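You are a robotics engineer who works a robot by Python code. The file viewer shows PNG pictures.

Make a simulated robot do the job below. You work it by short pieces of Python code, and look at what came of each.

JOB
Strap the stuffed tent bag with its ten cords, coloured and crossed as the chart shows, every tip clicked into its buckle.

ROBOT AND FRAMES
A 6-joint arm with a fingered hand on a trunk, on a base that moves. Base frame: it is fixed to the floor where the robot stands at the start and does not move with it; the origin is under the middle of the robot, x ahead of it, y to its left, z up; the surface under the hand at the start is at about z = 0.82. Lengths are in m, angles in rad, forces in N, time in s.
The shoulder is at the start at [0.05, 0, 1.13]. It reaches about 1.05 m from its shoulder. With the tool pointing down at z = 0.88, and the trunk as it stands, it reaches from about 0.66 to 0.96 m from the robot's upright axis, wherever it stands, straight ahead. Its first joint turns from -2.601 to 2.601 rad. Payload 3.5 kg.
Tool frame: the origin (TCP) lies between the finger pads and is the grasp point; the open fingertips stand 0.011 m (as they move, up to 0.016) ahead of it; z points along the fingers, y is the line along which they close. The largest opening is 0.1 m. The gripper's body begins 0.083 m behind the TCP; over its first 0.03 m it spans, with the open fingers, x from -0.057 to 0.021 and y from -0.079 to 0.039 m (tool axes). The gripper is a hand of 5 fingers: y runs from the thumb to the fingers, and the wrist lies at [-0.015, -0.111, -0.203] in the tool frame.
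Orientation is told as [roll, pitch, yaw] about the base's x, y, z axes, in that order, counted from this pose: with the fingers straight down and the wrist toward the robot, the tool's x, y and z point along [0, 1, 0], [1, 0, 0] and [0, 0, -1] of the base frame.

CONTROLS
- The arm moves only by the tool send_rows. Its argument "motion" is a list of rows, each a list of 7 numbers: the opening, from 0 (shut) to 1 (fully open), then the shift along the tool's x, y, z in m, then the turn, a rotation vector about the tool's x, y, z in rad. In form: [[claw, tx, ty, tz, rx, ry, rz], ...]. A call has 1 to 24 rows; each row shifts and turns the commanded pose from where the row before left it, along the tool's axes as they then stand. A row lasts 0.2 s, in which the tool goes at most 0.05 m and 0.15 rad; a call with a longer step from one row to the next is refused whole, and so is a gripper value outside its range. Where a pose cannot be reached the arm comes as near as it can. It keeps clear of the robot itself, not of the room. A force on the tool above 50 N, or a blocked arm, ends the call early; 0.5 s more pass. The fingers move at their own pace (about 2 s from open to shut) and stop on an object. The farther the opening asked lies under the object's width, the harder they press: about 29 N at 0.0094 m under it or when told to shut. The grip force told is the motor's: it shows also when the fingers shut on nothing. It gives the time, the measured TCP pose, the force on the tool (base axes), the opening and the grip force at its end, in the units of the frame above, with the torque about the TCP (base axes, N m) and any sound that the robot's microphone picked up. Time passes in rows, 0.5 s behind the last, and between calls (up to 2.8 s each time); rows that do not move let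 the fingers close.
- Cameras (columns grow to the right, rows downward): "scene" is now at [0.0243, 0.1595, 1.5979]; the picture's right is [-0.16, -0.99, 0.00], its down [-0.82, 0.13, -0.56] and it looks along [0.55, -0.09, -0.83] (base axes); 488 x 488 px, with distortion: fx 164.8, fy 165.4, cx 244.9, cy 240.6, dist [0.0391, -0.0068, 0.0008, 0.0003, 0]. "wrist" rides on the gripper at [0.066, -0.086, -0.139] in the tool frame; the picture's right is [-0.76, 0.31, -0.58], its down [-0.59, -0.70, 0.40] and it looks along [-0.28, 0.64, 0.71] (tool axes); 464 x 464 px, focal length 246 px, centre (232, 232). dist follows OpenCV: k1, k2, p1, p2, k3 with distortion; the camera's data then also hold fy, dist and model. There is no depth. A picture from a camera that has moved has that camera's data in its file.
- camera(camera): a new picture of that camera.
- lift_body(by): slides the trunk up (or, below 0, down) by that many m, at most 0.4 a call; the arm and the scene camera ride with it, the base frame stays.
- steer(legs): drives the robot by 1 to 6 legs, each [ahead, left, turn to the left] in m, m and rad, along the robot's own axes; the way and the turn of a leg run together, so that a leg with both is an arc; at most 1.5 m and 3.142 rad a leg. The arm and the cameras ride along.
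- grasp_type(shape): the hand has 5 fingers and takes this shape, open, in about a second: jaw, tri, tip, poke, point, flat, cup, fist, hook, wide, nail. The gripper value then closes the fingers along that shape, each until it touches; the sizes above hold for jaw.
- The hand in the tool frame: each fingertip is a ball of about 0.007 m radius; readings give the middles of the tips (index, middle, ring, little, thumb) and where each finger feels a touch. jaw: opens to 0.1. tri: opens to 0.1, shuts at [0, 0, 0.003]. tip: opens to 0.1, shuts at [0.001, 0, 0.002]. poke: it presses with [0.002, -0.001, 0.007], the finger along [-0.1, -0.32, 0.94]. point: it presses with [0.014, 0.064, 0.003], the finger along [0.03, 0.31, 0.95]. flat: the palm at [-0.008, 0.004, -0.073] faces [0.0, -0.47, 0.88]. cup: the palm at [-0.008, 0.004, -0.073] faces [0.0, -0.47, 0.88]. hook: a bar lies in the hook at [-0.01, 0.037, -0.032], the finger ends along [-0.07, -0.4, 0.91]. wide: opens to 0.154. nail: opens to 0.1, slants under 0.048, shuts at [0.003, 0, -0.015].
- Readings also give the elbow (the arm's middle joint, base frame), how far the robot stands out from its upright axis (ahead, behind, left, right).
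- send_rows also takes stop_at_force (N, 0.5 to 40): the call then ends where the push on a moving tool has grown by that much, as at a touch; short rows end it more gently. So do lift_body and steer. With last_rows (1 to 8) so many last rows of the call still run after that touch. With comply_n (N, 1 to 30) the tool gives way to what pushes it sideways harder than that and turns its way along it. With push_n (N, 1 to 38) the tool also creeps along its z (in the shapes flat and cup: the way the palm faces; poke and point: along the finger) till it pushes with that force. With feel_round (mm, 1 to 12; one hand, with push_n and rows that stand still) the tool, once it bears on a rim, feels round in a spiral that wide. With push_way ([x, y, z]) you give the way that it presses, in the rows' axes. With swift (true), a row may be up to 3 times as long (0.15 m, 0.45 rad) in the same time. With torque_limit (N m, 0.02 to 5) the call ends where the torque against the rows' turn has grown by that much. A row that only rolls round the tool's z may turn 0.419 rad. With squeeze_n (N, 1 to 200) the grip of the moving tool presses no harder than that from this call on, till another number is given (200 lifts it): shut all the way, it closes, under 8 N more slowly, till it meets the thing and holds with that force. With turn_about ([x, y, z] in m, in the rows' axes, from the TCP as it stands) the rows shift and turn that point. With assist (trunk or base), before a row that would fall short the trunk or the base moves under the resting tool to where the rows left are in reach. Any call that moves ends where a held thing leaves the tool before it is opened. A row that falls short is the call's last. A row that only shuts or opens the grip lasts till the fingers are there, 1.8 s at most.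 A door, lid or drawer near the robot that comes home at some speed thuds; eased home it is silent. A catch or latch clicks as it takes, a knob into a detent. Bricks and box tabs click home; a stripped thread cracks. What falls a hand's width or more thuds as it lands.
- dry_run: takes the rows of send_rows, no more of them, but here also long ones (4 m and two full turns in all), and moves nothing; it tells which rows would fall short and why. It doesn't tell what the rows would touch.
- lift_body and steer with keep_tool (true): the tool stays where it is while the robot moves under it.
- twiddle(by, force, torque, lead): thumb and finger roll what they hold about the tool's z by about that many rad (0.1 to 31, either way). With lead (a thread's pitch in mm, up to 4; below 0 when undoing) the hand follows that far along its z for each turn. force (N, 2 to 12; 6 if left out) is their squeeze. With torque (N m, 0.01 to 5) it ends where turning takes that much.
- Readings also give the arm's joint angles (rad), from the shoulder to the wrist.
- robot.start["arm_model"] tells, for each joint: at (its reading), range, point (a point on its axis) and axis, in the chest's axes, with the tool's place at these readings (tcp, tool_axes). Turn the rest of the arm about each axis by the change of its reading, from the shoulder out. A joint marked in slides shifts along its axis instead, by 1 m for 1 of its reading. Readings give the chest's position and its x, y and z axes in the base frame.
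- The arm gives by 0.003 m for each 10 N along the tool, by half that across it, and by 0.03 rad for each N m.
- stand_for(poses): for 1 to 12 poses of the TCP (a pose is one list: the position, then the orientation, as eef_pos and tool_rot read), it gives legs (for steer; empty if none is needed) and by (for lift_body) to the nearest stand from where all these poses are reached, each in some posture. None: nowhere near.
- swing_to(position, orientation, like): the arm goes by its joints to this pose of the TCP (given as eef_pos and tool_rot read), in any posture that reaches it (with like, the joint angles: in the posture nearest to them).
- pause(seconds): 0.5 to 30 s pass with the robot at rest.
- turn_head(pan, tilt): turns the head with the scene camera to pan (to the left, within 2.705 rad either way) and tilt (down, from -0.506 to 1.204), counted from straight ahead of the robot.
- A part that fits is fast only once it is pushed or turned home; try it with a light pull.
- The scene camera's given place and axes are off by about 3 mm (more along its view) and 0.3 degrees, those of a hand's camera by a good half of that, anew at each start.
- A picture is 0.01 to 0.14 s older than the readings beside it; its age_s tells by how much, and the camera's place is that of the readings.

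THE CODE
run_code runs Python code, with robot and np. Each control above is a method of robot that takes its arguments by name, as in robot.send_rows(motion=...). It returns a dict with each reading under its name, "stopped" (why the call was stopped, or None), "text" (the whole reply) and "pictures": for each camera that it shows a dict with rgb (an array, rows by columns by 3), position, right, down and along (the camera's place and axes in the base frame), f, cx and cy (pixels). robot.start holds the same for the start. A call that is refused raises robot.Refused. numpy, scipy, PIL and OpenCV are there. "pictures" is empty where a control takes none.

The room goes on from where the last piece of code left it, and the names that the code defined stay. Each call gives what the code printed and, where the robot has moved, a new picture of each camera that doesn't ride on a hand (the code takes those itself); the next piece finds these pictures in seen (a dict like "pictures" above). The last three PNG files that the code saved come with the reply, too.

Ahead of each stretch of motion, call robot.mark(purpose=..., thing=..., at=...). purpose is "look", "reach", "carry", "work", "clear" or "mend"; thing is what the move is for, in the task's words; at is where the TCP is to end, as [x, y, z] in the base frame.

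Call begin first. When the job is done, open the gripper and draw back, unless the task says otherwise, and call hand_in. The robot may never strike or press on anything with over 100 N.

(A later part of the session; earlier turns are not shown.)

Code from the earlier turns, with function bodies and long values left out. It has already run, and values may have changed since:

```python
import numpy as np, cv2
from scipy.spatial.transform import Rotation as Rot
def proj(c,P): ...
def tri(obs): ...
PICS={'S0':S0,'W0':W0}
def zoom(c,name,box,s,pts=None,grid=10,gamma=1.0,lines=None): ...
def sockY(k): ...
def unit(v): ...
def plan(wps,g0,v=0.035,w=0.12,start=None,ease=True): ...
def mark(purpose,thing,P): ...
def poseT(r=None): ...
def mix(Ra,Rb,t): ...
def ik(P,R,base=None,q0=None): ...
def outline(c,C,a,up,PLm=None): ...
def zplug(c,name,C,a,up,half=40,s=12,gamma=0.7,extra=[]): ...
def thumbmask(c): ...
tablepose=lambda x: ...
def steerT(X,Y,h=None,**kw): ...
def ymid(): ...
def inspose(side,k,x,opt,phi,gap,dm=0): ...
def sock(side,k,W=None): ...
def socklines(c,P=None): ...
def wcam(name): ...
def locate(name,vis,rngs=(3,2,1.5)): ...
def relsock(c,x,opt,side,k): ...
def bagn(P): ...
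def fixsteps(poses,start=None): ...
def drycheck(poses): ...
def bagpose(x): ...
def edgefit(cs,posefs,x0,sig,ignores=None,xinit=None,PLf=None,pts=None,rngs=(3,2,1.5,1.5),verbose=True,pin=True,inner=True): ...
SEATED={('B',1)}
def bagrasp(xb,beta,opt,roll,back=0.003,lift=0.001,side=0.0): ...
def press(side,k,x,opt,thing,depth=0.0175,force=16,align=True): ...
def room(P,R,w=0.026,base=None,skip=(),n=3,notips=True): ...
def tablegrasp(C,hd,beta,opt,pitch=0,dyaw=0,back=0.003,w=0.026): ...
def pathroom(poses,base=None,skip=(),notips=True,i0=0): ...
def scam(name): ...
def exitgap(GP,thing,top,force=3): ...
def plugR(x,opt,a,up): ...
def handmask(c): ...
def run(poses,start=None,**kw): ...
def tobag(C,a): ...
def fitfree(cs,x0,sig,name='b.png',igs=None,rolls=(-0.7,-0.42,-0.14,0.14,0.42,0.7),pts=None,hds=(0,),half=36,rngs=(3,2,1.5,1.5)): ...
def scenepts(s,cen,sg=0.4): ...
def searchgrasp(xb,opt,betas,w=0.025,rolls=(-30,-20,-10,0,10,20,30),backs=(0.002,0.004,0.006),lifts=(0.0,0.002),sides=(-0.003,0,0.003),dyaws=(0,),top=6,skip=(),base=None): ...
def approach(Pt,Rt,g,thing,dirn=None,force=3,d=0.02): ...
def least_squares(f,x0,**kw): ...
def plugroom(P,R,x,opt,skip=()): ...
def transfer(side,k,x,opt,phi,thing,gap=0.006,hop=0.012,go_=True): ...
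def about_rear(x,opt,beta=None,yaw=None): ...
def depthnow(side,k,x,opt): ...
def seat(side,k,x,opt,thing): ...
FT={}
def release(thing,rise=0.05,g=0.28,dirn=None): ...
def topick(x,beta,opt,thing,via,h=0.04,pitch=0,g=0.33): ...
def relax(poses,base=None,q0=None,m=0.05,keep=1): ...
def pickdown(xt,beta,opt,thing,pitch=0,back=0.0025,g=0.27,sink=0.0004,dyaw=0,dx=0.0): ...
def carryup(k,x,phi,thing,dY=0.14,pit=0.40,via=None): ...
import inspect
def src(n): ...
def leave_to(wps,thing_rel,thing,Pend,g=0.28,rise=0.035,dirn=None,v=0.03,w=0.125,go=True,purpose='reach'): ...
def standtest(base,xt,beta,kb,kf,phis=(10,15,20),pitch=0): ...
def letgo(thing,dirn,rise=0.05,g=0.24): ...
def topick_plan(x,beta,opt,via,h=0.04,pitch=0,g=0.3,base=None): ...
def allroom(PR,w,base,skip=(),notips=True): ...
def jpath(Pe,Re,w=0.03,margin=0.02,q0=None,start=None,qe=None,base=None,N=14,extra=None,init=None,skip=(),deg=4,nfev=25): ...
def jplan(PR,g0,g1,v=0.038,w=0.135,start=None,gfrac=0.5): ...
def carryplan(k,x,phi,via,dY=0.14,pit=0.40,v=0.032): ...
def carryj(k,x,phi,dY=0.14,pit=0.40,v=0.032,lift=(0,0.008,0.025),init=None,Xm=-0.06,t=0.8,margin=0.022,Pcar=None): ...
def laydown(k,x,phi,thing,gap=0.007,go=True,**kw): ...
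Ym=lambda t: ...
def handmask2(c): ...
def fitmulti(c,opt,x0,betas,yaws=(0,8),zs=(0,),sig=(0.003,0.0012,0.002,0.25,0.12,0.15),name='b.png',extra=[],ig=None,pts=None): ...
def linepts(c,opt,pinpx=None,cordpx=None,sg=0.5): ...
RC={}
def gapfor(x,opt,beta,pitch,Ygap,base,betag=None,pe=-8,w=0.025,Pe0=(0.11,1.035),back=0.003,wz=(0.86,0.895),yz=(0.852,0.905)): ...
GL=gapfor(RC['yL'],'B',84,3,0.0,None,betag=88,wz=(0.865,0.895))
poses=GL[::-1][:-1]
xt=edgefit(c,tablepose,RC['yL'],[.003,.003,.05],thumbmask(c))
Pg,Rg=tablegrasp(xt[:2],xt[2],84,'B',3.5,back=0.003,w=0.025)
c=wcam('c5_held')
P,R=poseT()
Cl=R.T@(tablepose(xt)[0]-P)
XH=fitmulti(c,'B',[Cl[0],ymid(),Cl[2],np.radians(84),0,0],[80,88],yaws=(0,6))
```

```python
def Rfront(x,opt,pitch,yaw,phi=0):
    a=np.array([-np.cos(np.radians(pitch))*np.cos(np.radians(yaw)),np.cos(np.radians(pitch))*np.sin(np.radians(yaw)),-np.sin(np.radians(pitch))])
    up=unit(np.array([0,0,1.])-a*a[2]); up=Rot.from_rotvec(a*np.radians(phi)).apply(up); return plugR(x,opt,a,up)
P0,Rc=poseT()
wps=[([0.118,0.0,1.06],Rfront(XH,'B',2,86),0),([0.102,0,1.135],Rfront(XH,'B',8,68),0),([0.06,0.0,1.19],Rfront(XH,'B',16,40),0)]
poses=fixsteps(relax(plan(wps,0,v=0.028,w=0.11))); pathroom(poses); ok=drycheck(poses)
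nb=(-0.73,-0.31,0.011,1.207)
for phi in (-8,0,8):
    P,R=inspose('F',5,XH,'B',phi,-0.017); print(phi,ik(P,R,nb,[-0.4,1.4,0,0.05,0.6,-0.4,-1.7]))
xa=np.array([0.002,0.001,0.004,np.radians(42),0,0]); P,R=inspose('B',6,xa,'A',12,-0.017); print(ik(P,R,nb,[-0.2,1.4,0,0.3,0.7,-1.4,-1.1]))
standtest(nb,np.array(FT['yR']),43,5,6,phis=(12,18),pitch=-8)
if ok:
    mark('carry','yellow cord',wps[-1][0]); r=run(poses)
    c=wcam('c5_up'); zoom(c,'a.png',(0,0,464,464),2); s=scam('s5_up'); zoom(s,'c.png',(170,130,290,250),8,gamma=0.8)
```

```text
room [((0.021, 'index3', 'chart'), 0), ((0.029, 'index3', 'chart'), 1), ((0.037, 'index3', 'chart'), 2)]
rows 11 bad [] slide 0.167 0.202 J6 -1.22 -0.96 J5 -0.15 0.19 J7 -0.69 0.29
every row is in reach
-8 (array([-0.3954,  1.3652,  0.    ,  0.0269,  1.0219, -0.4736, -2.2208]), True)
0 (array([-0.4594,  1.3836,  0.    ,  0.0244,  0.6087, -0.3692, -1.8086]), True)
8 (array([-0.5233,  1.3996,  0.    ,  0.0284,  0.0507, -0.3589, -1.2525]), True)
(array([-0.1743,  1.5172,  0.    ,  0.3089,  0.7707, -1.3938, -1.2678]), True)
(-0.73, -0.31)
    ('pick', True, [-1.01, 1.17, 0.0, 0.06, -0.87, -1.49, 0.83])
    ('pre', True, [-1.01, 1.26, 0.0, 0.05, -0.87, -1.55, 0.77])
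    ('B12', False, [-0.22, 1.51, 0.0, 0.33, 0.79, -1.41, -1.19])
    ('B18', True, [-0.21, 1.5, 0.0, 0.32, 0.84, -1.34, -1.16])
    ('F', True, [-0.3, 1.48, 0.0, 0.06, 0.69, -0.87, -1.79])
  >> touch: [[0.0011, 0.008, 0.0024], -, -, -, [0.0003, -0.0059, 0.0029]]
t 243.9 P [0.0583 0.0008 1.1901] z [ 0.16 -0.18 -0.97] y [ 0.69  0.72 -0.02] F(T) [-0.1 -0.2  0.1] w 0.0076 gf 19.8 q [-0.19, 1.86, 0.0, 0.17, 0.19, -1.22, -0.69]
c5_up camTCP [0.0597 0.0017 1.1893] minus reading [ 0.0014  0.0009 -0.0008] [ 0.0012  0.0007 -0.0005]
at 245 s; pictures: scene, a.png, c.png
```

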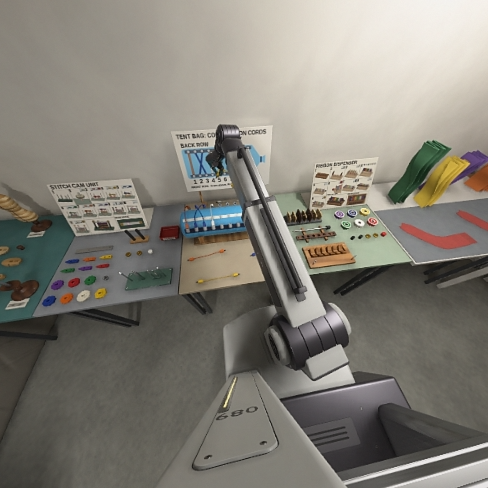

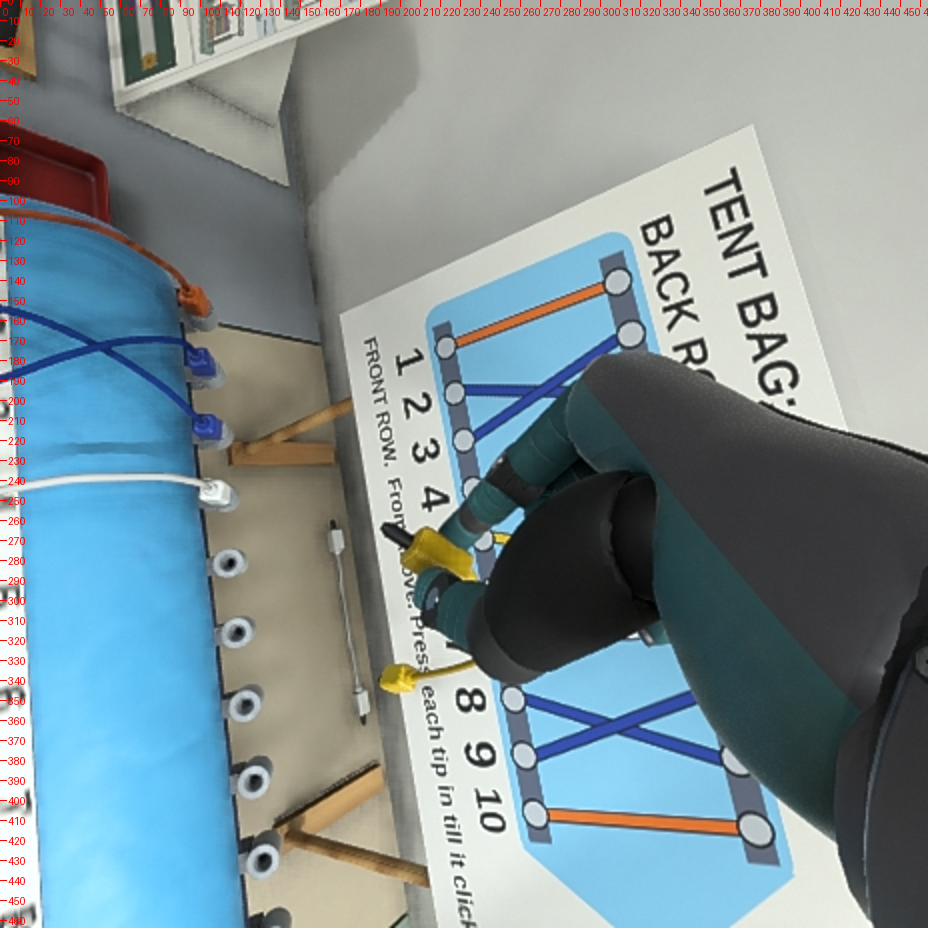

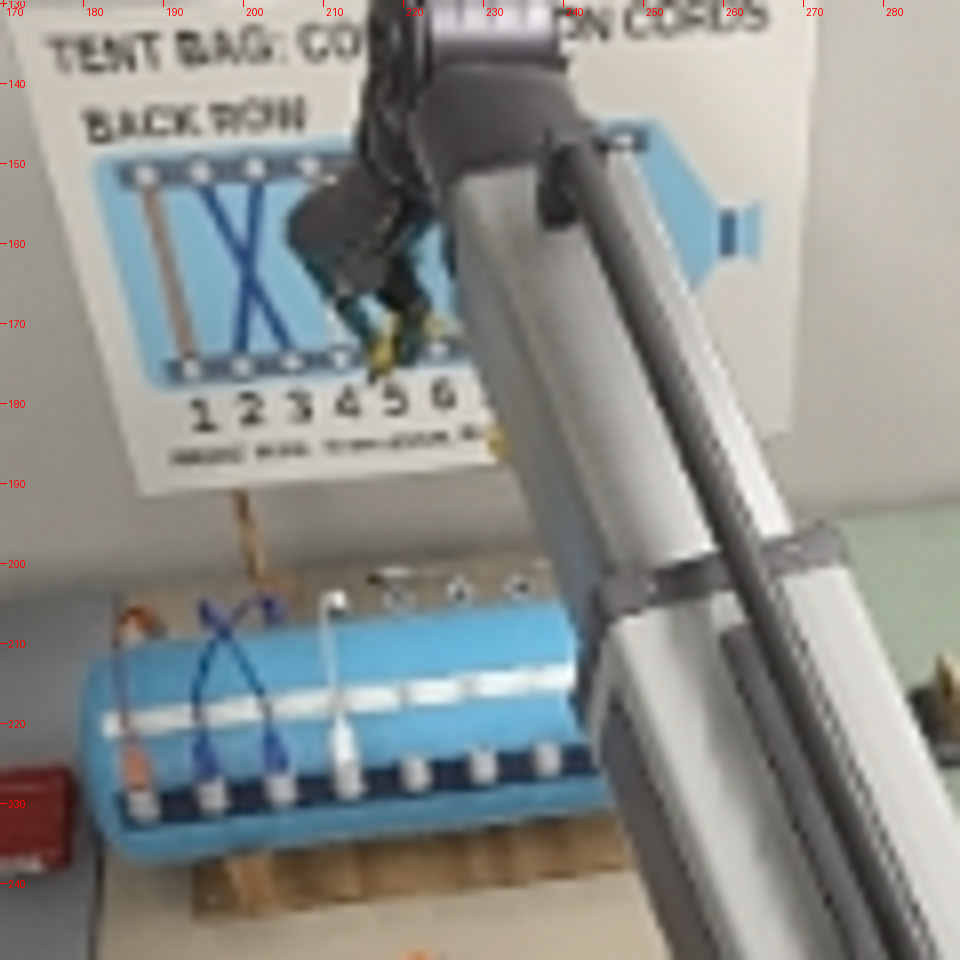

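```python
XH=fitmulti(c,'B',[XH[0],ymid(),XH[2]-0.001,XH[3],0,0],[84,92],yaws=(0,6))
print(tri([(c,199,339),(s,232,185)]),poseT()[0])
for nb in [(-0.725,-0.31,0.011,1.207),(-0.72,-0.33,0.011,1.207)]:
  for phi in (-8,0):
    P,R=inspose('F',5,XH,'B',phi,-0.017); print(nb[:2],phi,ik(P,R,nb,[-0.4,1.4,0,0.05,0.6,-0.4,-1.7]))
  standtest(nb,np.array(FT['yR']),43,5,6,phis=(12,18),pitch=-4)
```

```text
-11.2 [0.0023 0.0011 0.0069] [85.4 -0.9 13. ] nose [0.0257 0.0014 0.0088]
   -11.2 [0.0023 0.0011 0.0069] [85.4 -0.9 13. ] nose [0.0257 0.0015 0.0088]
   -11.2 [0.0023 0.0011 0.0069] [85.4 -0.9 13. ] nose [0.0257 0.0014 0.0088]
   -10.9 [0.0023 0.001  0.0067] [85.9 -0.7 12.9] nose [0.0258 0.0013 0.0085]
efit [ 0.0023  0.0011  0.0069  1.4911 -0.0159  0.2263] +- [0.0004 0.0007 0.001  0.0474 0.0306 0.0347] cost 5.2 n 41
(array([ 0.1281, -0.065 ,  1.0636]), [0.001009948700669239, 0.0010099487006693501]) [0.0597 0.0017 1.1893]
(-0.725, -0.31) -8 (array([-0.2901,  1.355 ,  0.    ,  0.0495,  1.2639, -0.812 , -2.5119]), True)
(-0.725, -0.31) 0 (array([-0.3451,  1.3755,  0.    ,  0.0363,  1.1018, -0.6608, -2.3463]), True)
(-0.725, -0.31)
    ('pick', True, [-1.03, 1.15, 0.0, 0.06, -0.92, -1.49, 0.91])
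    ('pre', True, [-1.03, 1.24, 0.0, 0.04, -0.92, -1.54, 0.84])
    ('B12', True, [-0.23, 1.51, 0.0, 0.33, 0.79, -1.41, -1.19])
    ('B18', True, [-0.21, 1.5, 0.0, 0.31, 0.84, -1.34, -1.16])
    ('F', True, [-0.3, 1.48, 0.0, 0.05, 0.69, -0.87, -1.78])
(-0.72, -0.33) -8 (array([-0.3298,  1.3556,  0.    ,  0.0511,  1.2602, -0.7752, -2.4946]), True)
(-0.72, -0.33) 0 (array([-0.3853,  1.3765,  0.    ,  0.0389,  1.0842, -0.6262, -2.3145]), True)
(-0.72, -0.33)
    ('pick', True, [-1.06, 1.16, 0.0, 0.07, -0.91, -1.52, 0.92])
    ('pre', True, [-1.06, 1.25, 0.0, 0.05, -0.91, -1.57, 0.85])
    ('B12', True, [-0.25, 1.51, 0.0, 0.33, 0.78, -1.39, -1.18])
    ('B18', True, [-0.24, 1.5, 0.0, 0.31, 0.84, -1.32, -1.15])
    ('F', True, [-0.34, 1.48, 0.0, 0.06, 0.66, -0.84, -1.74])
at 245 s; pictures: b.png
```

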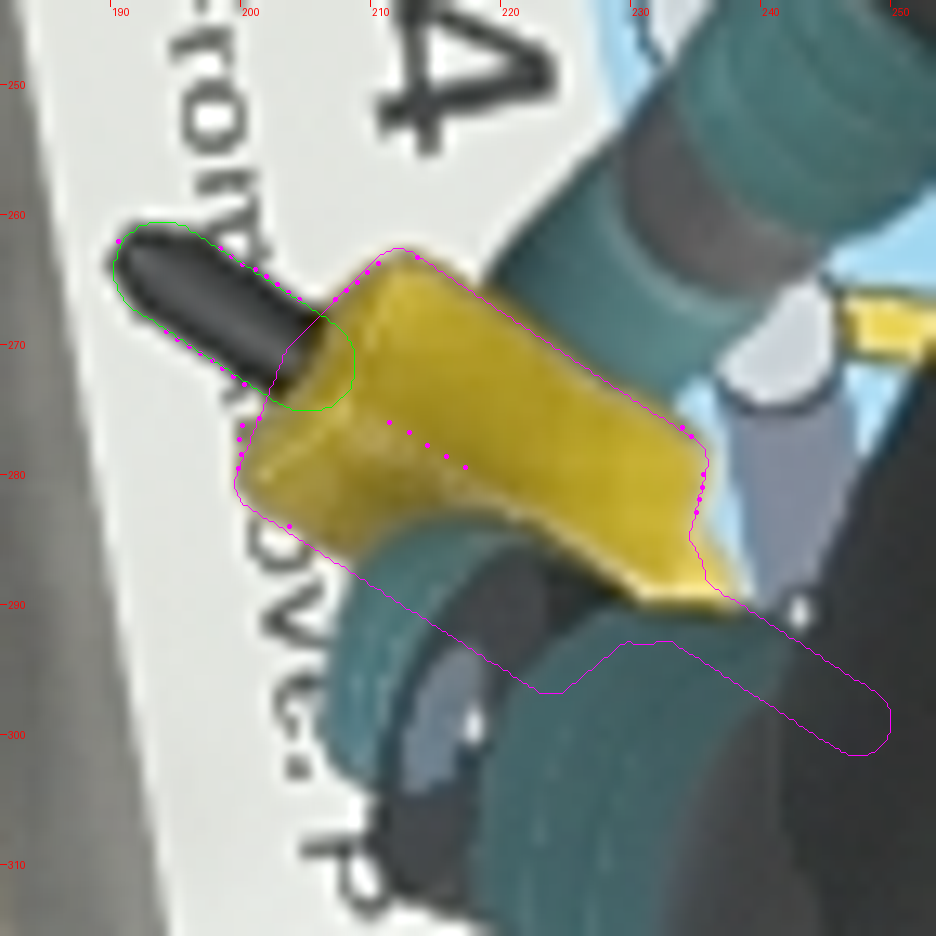

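```python
XH[5]=0; XH[4]=0.0
Pl=np.array([-0.068,sockY(5)-0.16,1.175]); mark('carry','yellow cord',Pl)
r=steerT(-0.724,-0.32)
Rl=Rfront(XH,'B',32,4,0); P0,Rc=poseT()
poses=fixsteps(relax(plan([(Pl,Rl,0)],0,v=0.022,w=0.1))); pathroom(poses)
if drycheck(poses):
    r=run(poses)
    c=wcam('c5_land'); zoom(c,'a.png',(0,0,464,464),2); s=scam('s5_land'); zoom(s,'c.png',(150,140,270,260),8,gamma=0.8)
```

```text
>> touch: [[0.0012, 0.0079, 0.0034], -, -, -, [-0.0003, -0.0055, 0.0028]]
t 246.0 P [ 0.0317 -0.1328  1.1893] z [ 0.16 -0.18 -0.97] y [ 0.69  0.72 -0.02] F(T) [-1.1  0.7  0.2] w 0.0076 gf 20.4 q [-0.19, 1.86, 0.0, 0.17, 0.19, -1.22, -0.69]
base (np.float64(-0.7273316168315477), np.float64(-0.3151680966678046), 0.009000000000000008, 1.2078)
room [((0.156, 'curl', 'chart'), 0), ((0.168, 'curl', 'chart'), 1), ((0.172, 'index', 'bag'), 4)]
rows 9 bad [] slide 0.068 0.161 J6 -1.3 -1.21 J5 0.21 0.56 J7 -1.52 -0.74
every row is in reach
  >> touch: [[0.0009, 0.008, 0.0029], -, -, -, [0.0003, -0.0061, 0.0028]]
t 249.2 P [-0.07   -0.1399  1.1757] z [ 0.46 -0.04 -0.89] y [ 0.07  1.   -0.  ] F(T) [ 0.3  0.3 -1.3] w 0.0076 gf 20.3 q [-0.12, 1.86, 0.0, 0.07, 0.56, -1.3, -1.52]
c5_land camTCP [-0.0695 -0.1378  1.1767] minus reading [0.0005 0.0021 0.001 ] [ 0.0001  0.0012 -0.0008]
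at 250 s; pictures: scene, a.png, c.png
```

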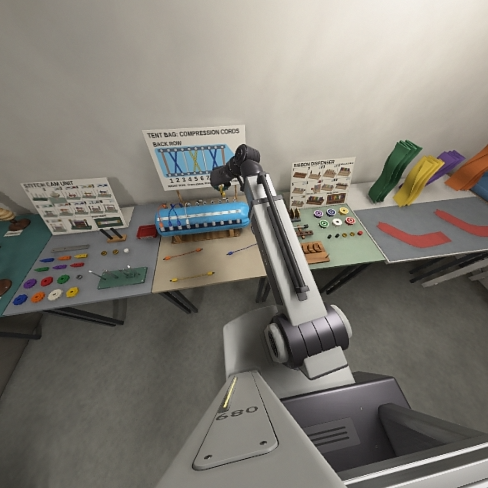

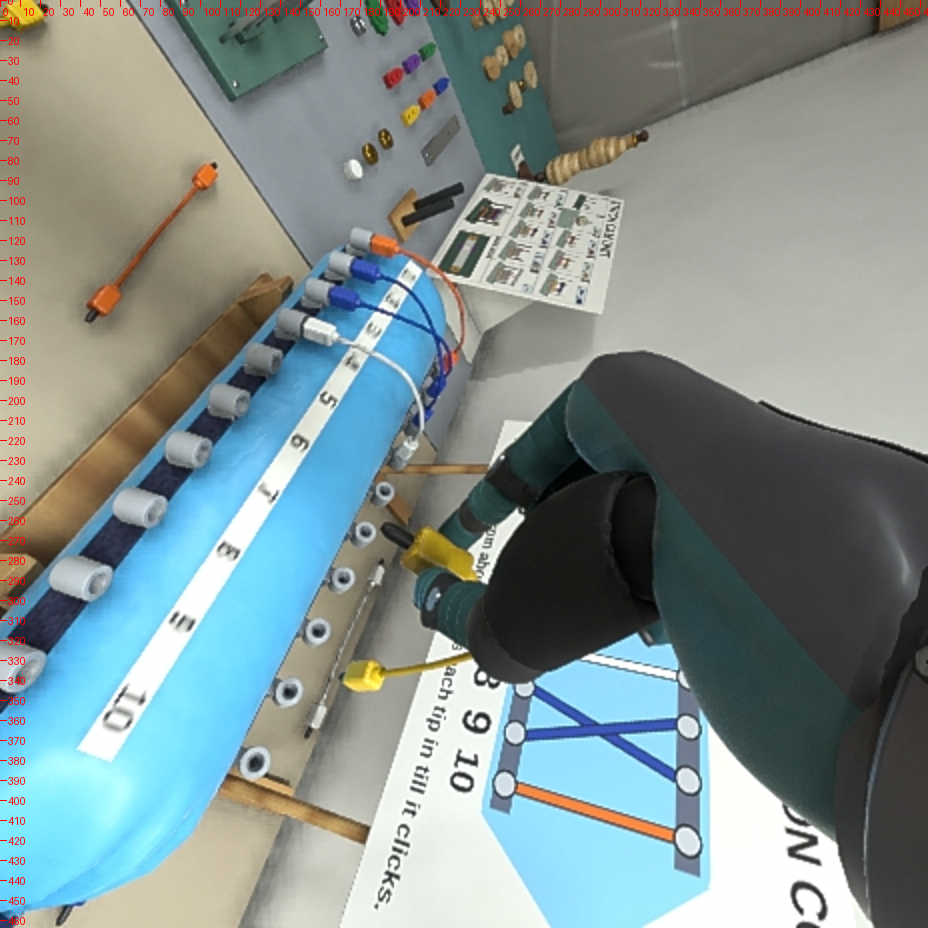

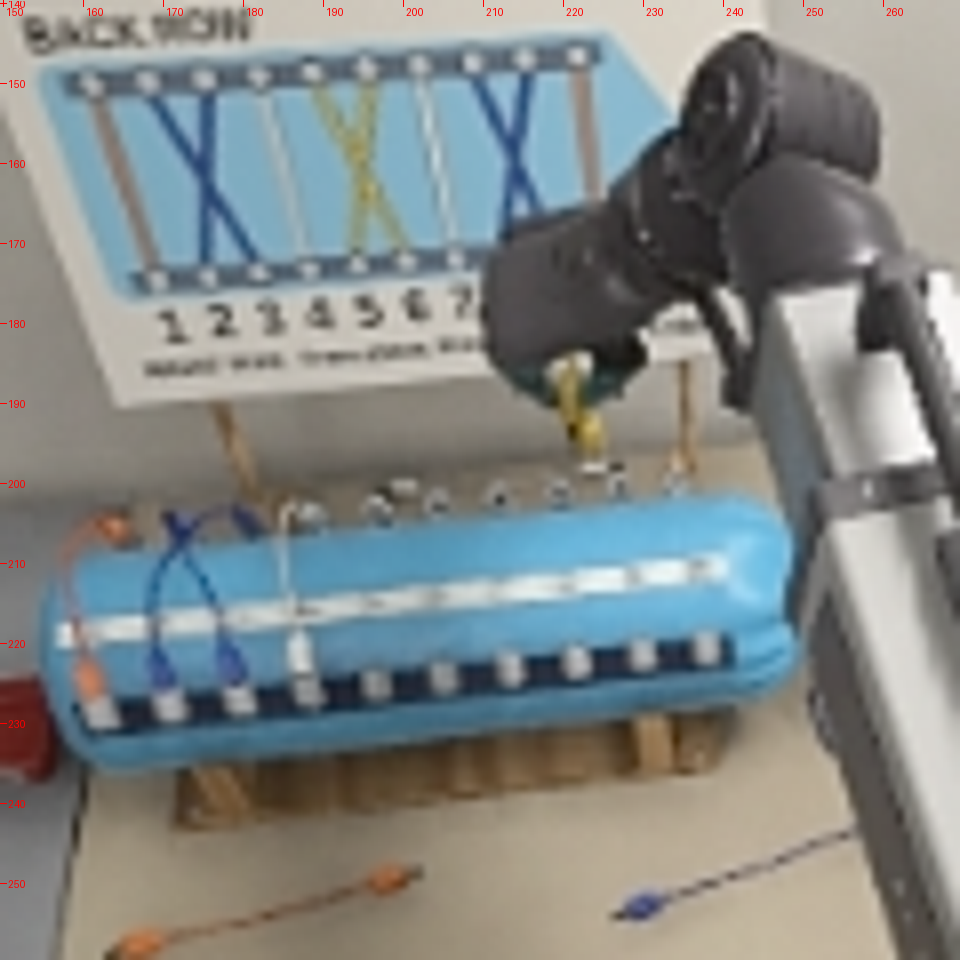

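```python
print(tri([(c,181,338),(s,223.2,193.7)]),poseT()[0])
def layfront(k,x,opt,phi,thing,gap=0.007,go=True,X1=-0.082,X2=-0.074):
    m,d=sock('F',k); Pi,Ri=inspose('F',k,x,opt,phi,gap); P0,Rc=poseT(); Y0=P0[1]; sg=np.sign(m[1]-Y0)
    wps=[([X1,Y0+0.004*sg,1.135],mix(Rc,Ri,0.15),0),([X2,Y0+(m[1]-Y0)*0.43,1.075],mix(Rc,Ri,0.55),0),(Pi-d*0.026+[-0.006,-0.006*sg,0.004],Ri,0),(Pi,Ri,0)]
    poses=fixsteps(relax(plan(wps,0,v=0.017))); cl=pathroom(poses,notips=False); print([plugroom(P,R,x,opt) for P,R,g in poses[-6:]])
    if drycheck(poses) and go and cl>0.002:
        mark('carry',thing,Pi); return run(poses)
r=layfront(5,XH,'B',-6,'yellow cord')
c=wcam('c5_F'); c=locate('c5_F',['F5','F6','F7'])
XH=fitmulti(c,'B',[XH[0],ymid(),XH[2],XH[3],0,0.1],[82,90],yaws=(0,6),extra=socklines(c)); relsock(c,XH,'B','F',5)
s=scam('s5_F'); zoom(s,'c.png',(170,180,250,240),12,gamma=0.8)
```

```text
(array([ 0.0716, -0.1433,  1.0332]), [0.00197381146694749, 0.0019738114669476054]) [-0.0695 -0.1378  1.1767]
room [((0.012, 'thumb', 'bag'), 16), ((0.016, 'thumb', 'bag'), 15), ((0.024, 'thumb', 'bag'), 14)]
[(0.0472, 'bag'), (0.0385, 'bag'), (0.0295, 'bag'), (0.0203, 'bag'), (0.014, 'bag'), (0.007, 'F5')]
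rows 17 bad [] slide 0.021 0.058 J6 -1.28 -0.57 J5 0.56 0.86 J7 -2.08 -1.54
every row is in reach
  >> touch: [[0.0017, 0.0088, 0.0026], -, -, -, [-0.0002, -0.0048, 0.0014]]
t 255.6 P [-0.0634  0.0203  1.0007] z [ 0.77  0.11 -0.63] y [-0.09  0.99  0.06] F(T) [ 0.2 -0.6 -0.6] w 0.0104 gf 20.5 q [-0.39, 1.43, 0.0, 0.04, 0.87, -0.57, -2.08]
c5_F camTCP [-0.0643  0.0219  1.0008] minus reading [-0.0008  0.0016  0.0001] [0.0014 0.0012 0.0019]
locate [ 0.0004 -0.0006 -0.0001  0.0001 -0.0002 -0.0006] n 71 med 0.12
   -12.7 [0.0024 0.001  0.0055] [84.5 -2.1  0.2] nose [0.0257 0.0019 0.0078]
   -12.1 [0.0024 0.0011 0.0056] [84.4 -2.  -1.4] nose [0.0257 0.0019 0.0079]
   -12.0 [0.0024 0.0011 0.0056] [84.3 -2.  -2. ] nose [0.0257 0.0019 0.0079]
   -1.7 [0.0022 0.0015 0.0068] [87.2  7.9  8.7] nose [ 0.0254 -0.0017  0.0076]
efit [ 0.0024  0.001   0.0055  1.4732 -0.0372  0.0041] +- [0.0004 0.0006 0.0009 0.0492 0.0307 0.0581] cost 2.2 n 36
nose: depth -0.0063 radial -0.0004 lateral(Y) 0.0015; axis err radial -0.7 lateral 2.3 deg
at 256 s; pictures: scene, b.png, c.png
```

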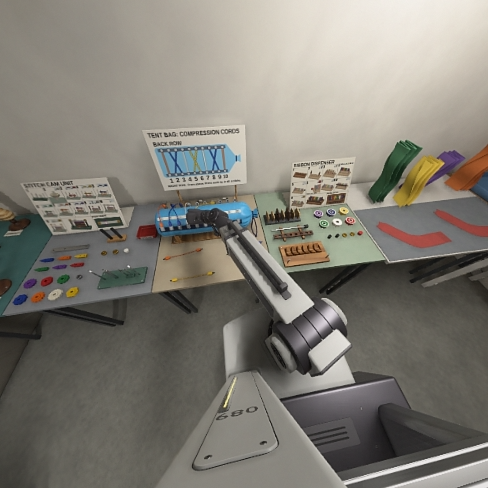

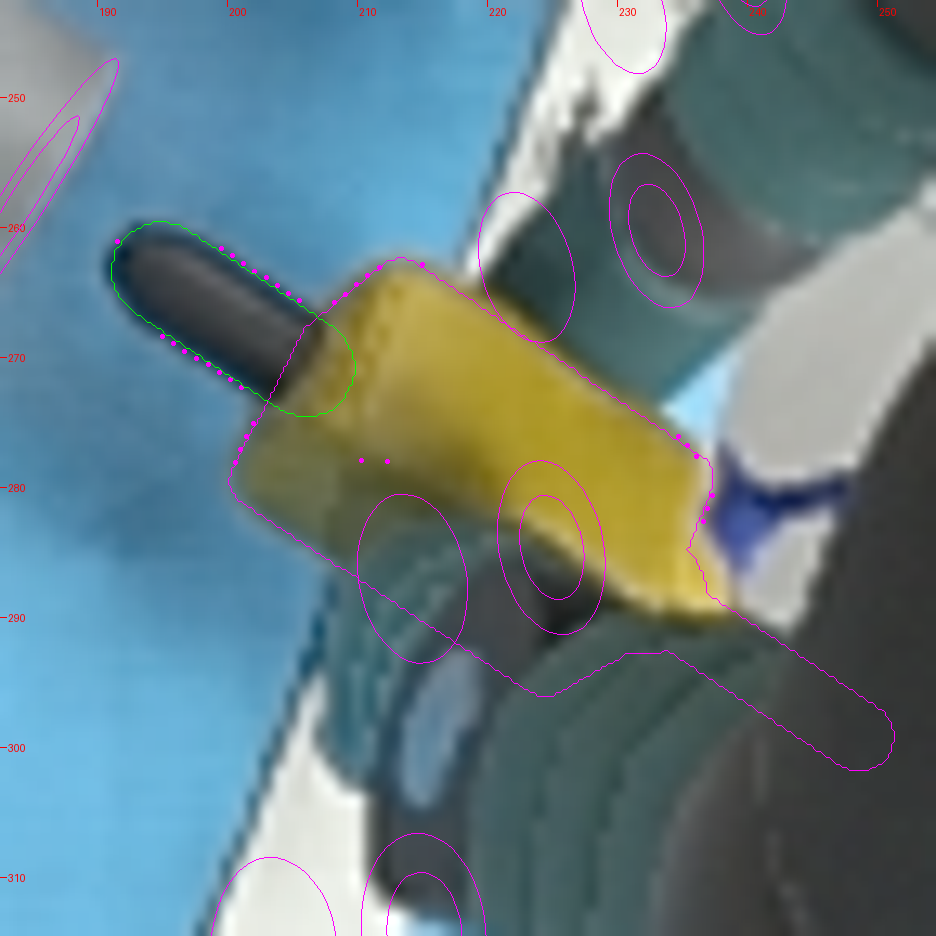

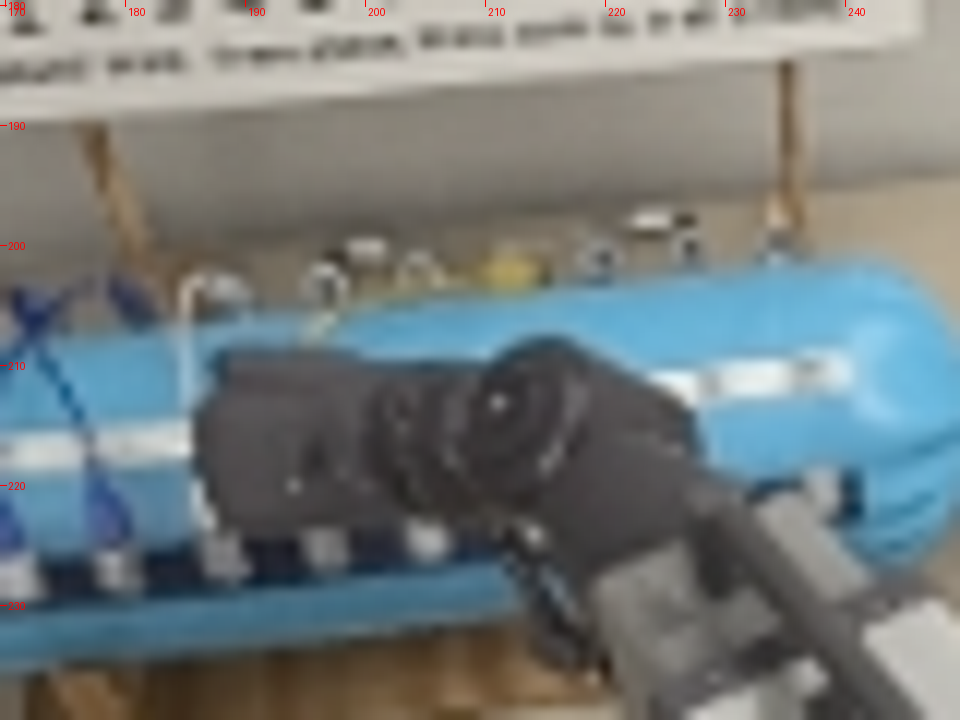

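```python
XH[1]=0.0015; XH[2]=0.006
r=press('F',5,XH,'B','yellow cord',align=False); print(depthnow('F',5,XH,'B'))
if 'snap' in str(r.get('heard')): SEATED.add(('F',5))
c=wcam('c5_Fin'); zoom(c,'a.png',(0,0,464,464),2)
s=scam('s5_Fin'); zoom(s,'c.png',(190,185,230,215),24,gamma=0.8,lines=socklines(s))
```

```text
rows 12 bad [] slide 0.033 0.042 J6 -0.56 -0.53 J5 0.87 0.91 J7 -2.13 -2.09
  >> touch: [[0.001, 0.0106, 0.003], -, -, -, [-0.0023, -0.0044, 0.0013]]
  >> heard: snap
t 258.8 P [-0.0781  0.0186  0.9859] z [ 0.77  0.11 -0.62] y [-0.08  0.99  0.07] F(T) [ 7.6  4.4 11. ] w 0.0103 gf 19.8 q [-0.4, 1.39, 0.0, 0.03, 0.91, -0.53, -2.13]
0.01408607034622273
c5_Fin camTCP [-0.0769  0.0197  0.9855] minus reading [ 0.0012  0.0011 -0.0004] [0.0019 0.0027 0.0012]
at 259 s; pictures: scene, a.png, c.png
```

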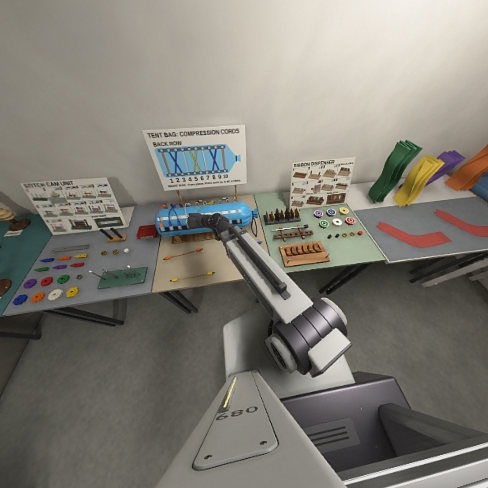

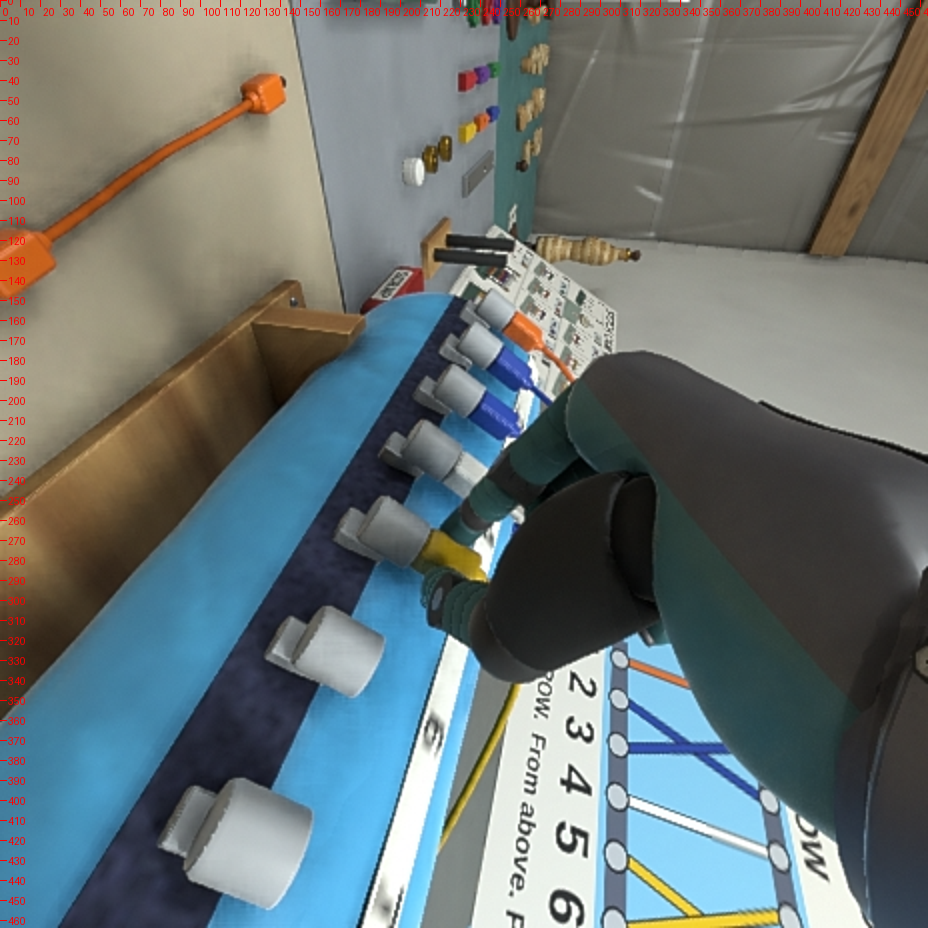

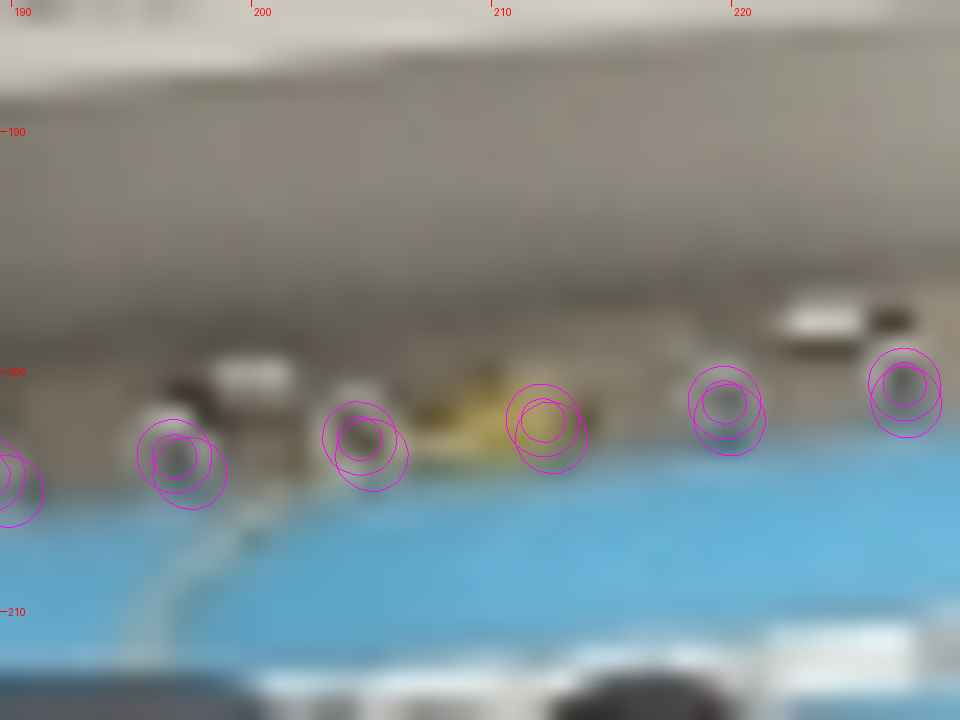

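```python
C=np.array([0.063,-0.063,0.984]); n=bagn(C); t=np.array([n[2],0,-n[0]]); a=t*np.cos(np.radians(50))+np.array([0,-1,0])*np.sin(np.radians(50))
xb=tobag(C,a); print(xb, proj(s,np.array([C])))
Pg,Rg=bagrasp(xb,46,'A',8,0.004,0.001); print(ik(Pg,Rg,None,[-0.2,1.5,0,0.3,0.5,-1.4,-0.7]),Rg[:,2],Rg[:,1],room(Pg,Rg,0.026,notips=False))
dirn=unit(-Rg[:,2]+bagn(Pg)); Pp=Pg+dirn*0.04; P0,Rc=poseT()
Ym=lambda t:P0[1]+(Pp[1]-P0[1])*t
wps=[([-0.03,Ym(0.3),1.085],mix(Rc,Rg,0.4),0.28),([0.05,Ym(0.85),1.07],mix(Rc,Rg,0.88),0.28),(Pp,Rg,0.28)]
b=leave_to(wps,'yellow cord','yellow cord',Pg,g=0.24,dirn=[0,0,1],rise=0.045,go=False)
for P,R,g in b: print(P,room(P,R,g/10,n=1))
```

```text
[ 0.764  -0.063   0.013  -0.8727  0.      0.    ] [[210.7568 202.1614]]
(array([-0.3594,  1.584 ,  0.    ,  0.2727, -0.1021, -1.3005, -0.5305]), True) [-0.115  -0.4678 -0.8763] [ 0.644   0.6365 -0.4243] [(0.003, 'thumb', 'bag'), (0.006, 'index2', 'B6'), (0.006, 'index', 'B7')]
room [((0.03, 'index', 'B6'), 13), ((0.042, 'index', 'B6'), 12), ((0.043, 'index', 'plugF5'), 2)]
rows 14 bad [] slide 0.027 0.293 J6 -1.35 -0.55 J5 -0.1 0.87 J7 -2.08 -0.53
every row is in reach
[-0.0769  0.0197  1.0034] [(0.007, 'index', 'plugF5')]
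[-0.0769  0.0197  1.03  ] [(0.026, 'thumb', 'plugF5')]
[-0.0728  0.0179  1.0488] [(0.043, 'index', 'plugF5')]
[-0.0621  0.0133  1.0657] [(0.054, 'index', 'cord4')]
[-0.0479  0.0071  1.0784] [(0.062, 'index', 'cord4')]
[-0.0333  0.0006  1.0847] [(0.068, 'index', 'cord4')]
[-0.0197 -0.0057  1.0847] [(0.07, 'index', 'cord4')]
[-0.0043 -0.0132  1.0832] [(0.071, 'index', 'bag')]
[ 0.012  -0.0213  1.0806] [(0.069, 'index', 'bag')]
[ 0.0287 -0.0293  1.0768] [(0.067, 'index', 'bag')]
[ 0.045  -0.0365  1.0719] [(0.067, 'index', 'bag')]
[ 0.0603 -0.0425  1.0599] [(0.062, 'index', 'bag')]
[ 0.0723 -0.0466  1.0379] [(0.042, 'index', 'B6')]
[ 0.0791 -0.0488  1.0242] [(0.03, 'index', 'B6')]
at 259 s; pictures: scene
```

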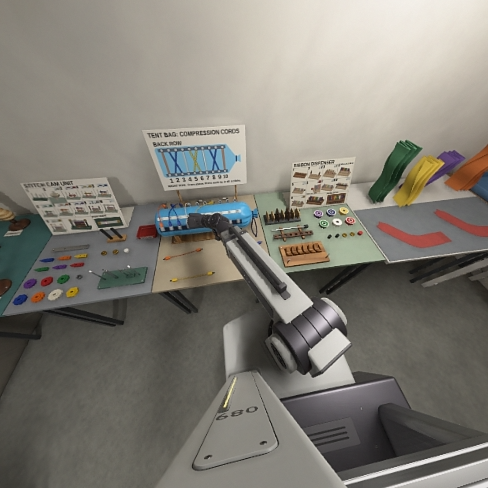

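```python
r=leave_to(wps,'yellow cord','yellow cord',Pg,g=0.24,dirn=[0,0,1],rise=0.045)
c=wcam('c5_pre2'); zoom(c,'a.png',(0,0,464,464),2,lines=socklines(c)+outline(c,*bagpose(xb))); zplug(c,'b.png',*bagpose(xb),extra=socklines(c))
```

```text
room [((0.03, 'index', 'B6'), 13), ((0.042, 'index', 'B6'), 12), ((0.043, 'index', 'plugF5'), 2)]
rows 14 bad [] slide 0.027 0.293 J6 -1.35 -0.55 J5 -0.1 0.87 J7 -2.08 -0.53
every row is in reach
  >> mean force: [0.37, 0.27, 0.29]
t 261.7 P [-0.0749  0.0183  0.9862] z [ 0.77  0.11 -0.63] y [-0.08  0.99  0.06] F(T) [-0.   0.2  0.5] w 0.0278 gf 0.0 q [-0.4, 1.4, 0.0, 0.03, 0.91, -0.54, -2.13]
t 265.0 P [ 0.0791 -0.0478  1.023 ] z [-0.11 -0.47 -0.88] y [ 0.65  0.64 -0.42] F(T) [-0.1  0.3  0.4] w 0.0312 gf 0.1 q [-0.36, 1.63, 0.0, 0.29, -0.1, -1.34, -0.53]
c5_pre2 camTCP [ 0.0799 -0.0476  1.0225] minus reading [ 0.0008  0.0001 -0.0005] [-0.0006  0.0007 -0.0021]
at 265 s; pictures: scene, a.png, b.png
```

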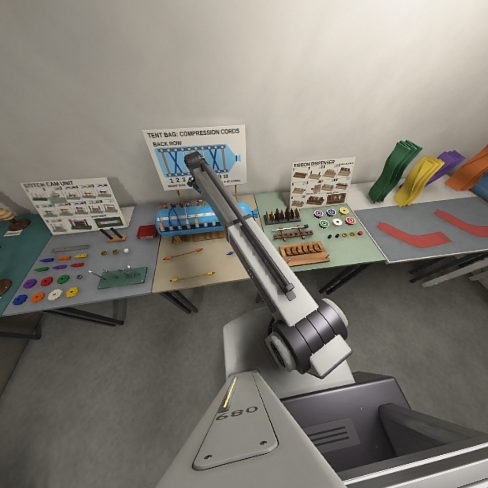

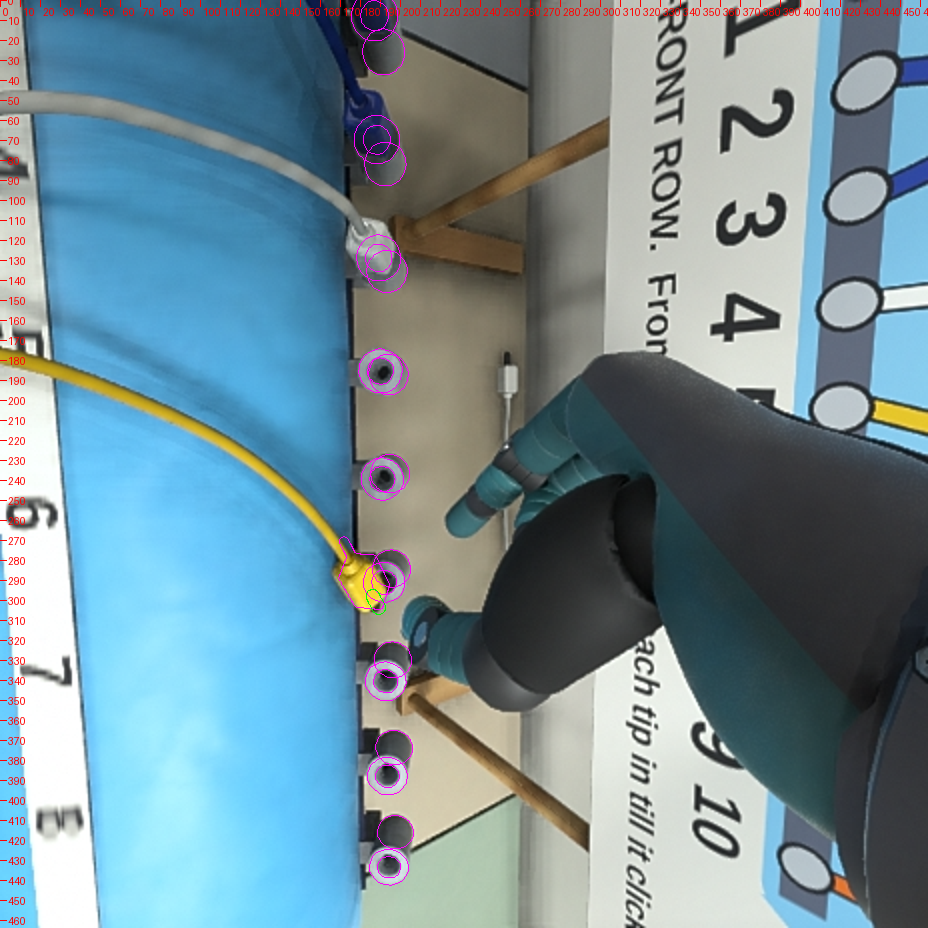

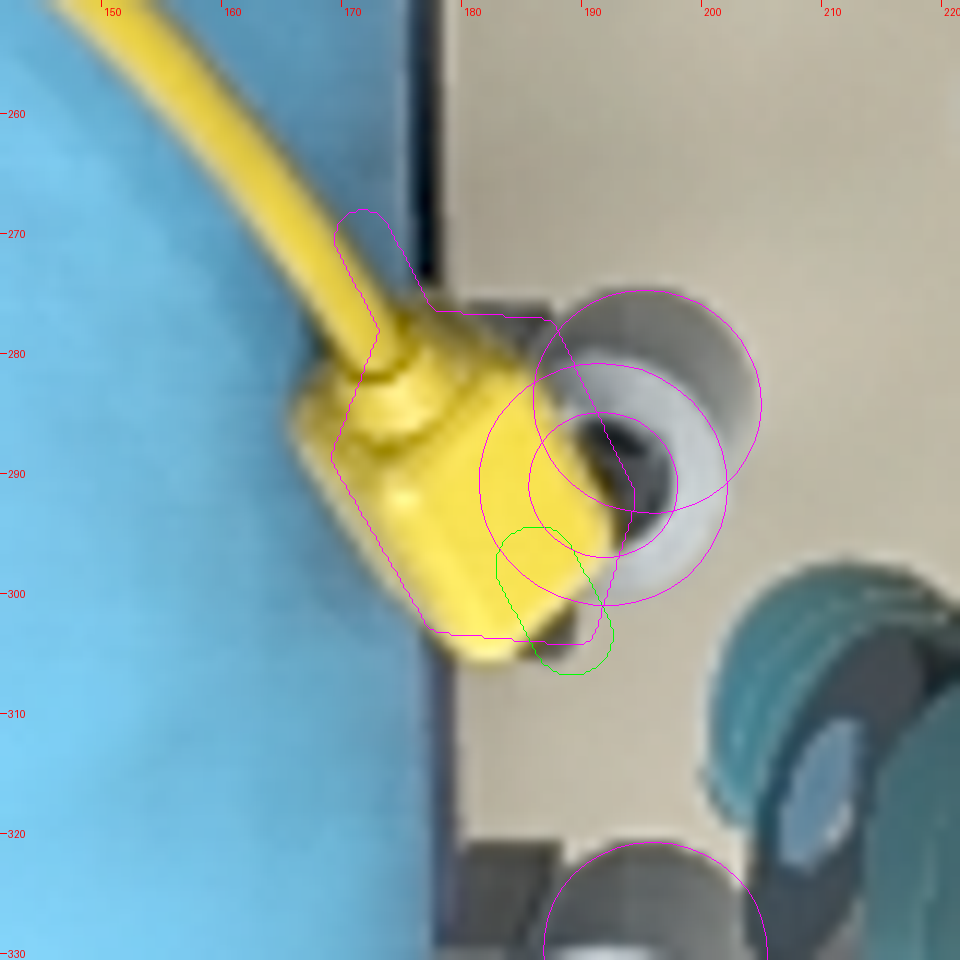

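```python
c=locate('c5_pre2',['B5','B6','B8','B9','B10'])
x0=xb.copy(); x0[2]=0.0115
xb=fitfree(c,x0,[0.1,0.01,0.003,0.3,0.25,1.5],pts=scenepts(s,np.array([210.6,202.3]),0.7),hds=(0,0.2))
out=searchgrasp(xb,'A',[42,48],w=0.026,rolls=(-20,-10,0,10,20),backs=(0.003,0.004,0.005),lifts=(0,0.001),sides=(-0.002,0,0.002),dyaws=(0,6),top=8)
```

```text
locate [ 0.0001 -0.0001  0.0008 -0.0003 -0.0005 -0.0006] n 280 med 0.23
   -15.6 [-0.0626  0.0123] [ 42.  -48.3  -0.8  28.8]
   -15.1 [-0.0626  0.0123] [ 42.  -48.4  -0.9  29. ]
   -15.0 [-0.0627  0.0122] [ 42.2 -48.3  -0.7  28.6]
   -14.8 [-0.0627  0.0122] [ 42.1 -48.3  -0.8  28.9]
efit [ 0.7333 -0.0626  0.0123 -0.8438 -0.0161  0.5037] +- [0.021  0.0007 0.001  0.015  0.0254 0.0188] cost 7.8 n 56
C [ 0.0604 -0.0626  0.9854] a [ 0.4829 -0.7471 -0.4568] up [ 0.3252 -0.3313  0.8857] deg [ 42.  -48.3  -0.9  28.9] h 0.0123
(np.float64(0.56), 42, 0, 0, 29, 0.003, 0, 0, 0.0038, 'index', 'bag') [-0.38  1.58  0.    0.28 -0.14 -1.36 -0.63]
(np.float64(0.56), 48, 0, 0, 29, 0.003, 0, 0, 0.0036, 'index', 'bag') [-0.35  1.59  0.    0.29 -0.06 -1.41 -0.61]
(np.float64(0.38), 42, 6, 0, 29, 0.003, 0, 0, 0.0035, 'thumb', 'bag') [-0.35  1.59  0.    0.27 -0.05 -1.32 -0.73]
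(np.float64(0.38), 48, 6, 0, 29, 0.003, 0, 0, 0.0034, 'index', 'bag') [-0.33  1.59  0.    0.29  0.02 -1.38 -0.71]
(np.float64(0.36), 42, 0, 0, 29, 0.003, 0, -0.002, 0.0036, 'index', 'bag') [-0.37  1.58  0.    0.28 -0.14 -1.36 -0.63]
(np.float64(0.36), 42, 0, 0, 29, 0.003, 0, 0.002, 0.0035, 'index2', 'B6') [-0.38  1.58  0.    0.28 -0.14 -1.35 -0.63]
(np.float64(0.36), 48, 0, 0, 29, 0.003, 0, -0.002, 0.0034, 'index', 'bag') [-0.35  1.59  0.    0.29 -0.06 -1.41 -0.61]
(np.float64(0.36), 48, 0, 0, 29, 0.003, 0, 0.002, 0.0034, 'index2', 'B6') [-0.35  1.59  0.    0.29 -0.06 -1.4  -0.61]
at 265 s; pictures: b.png
```

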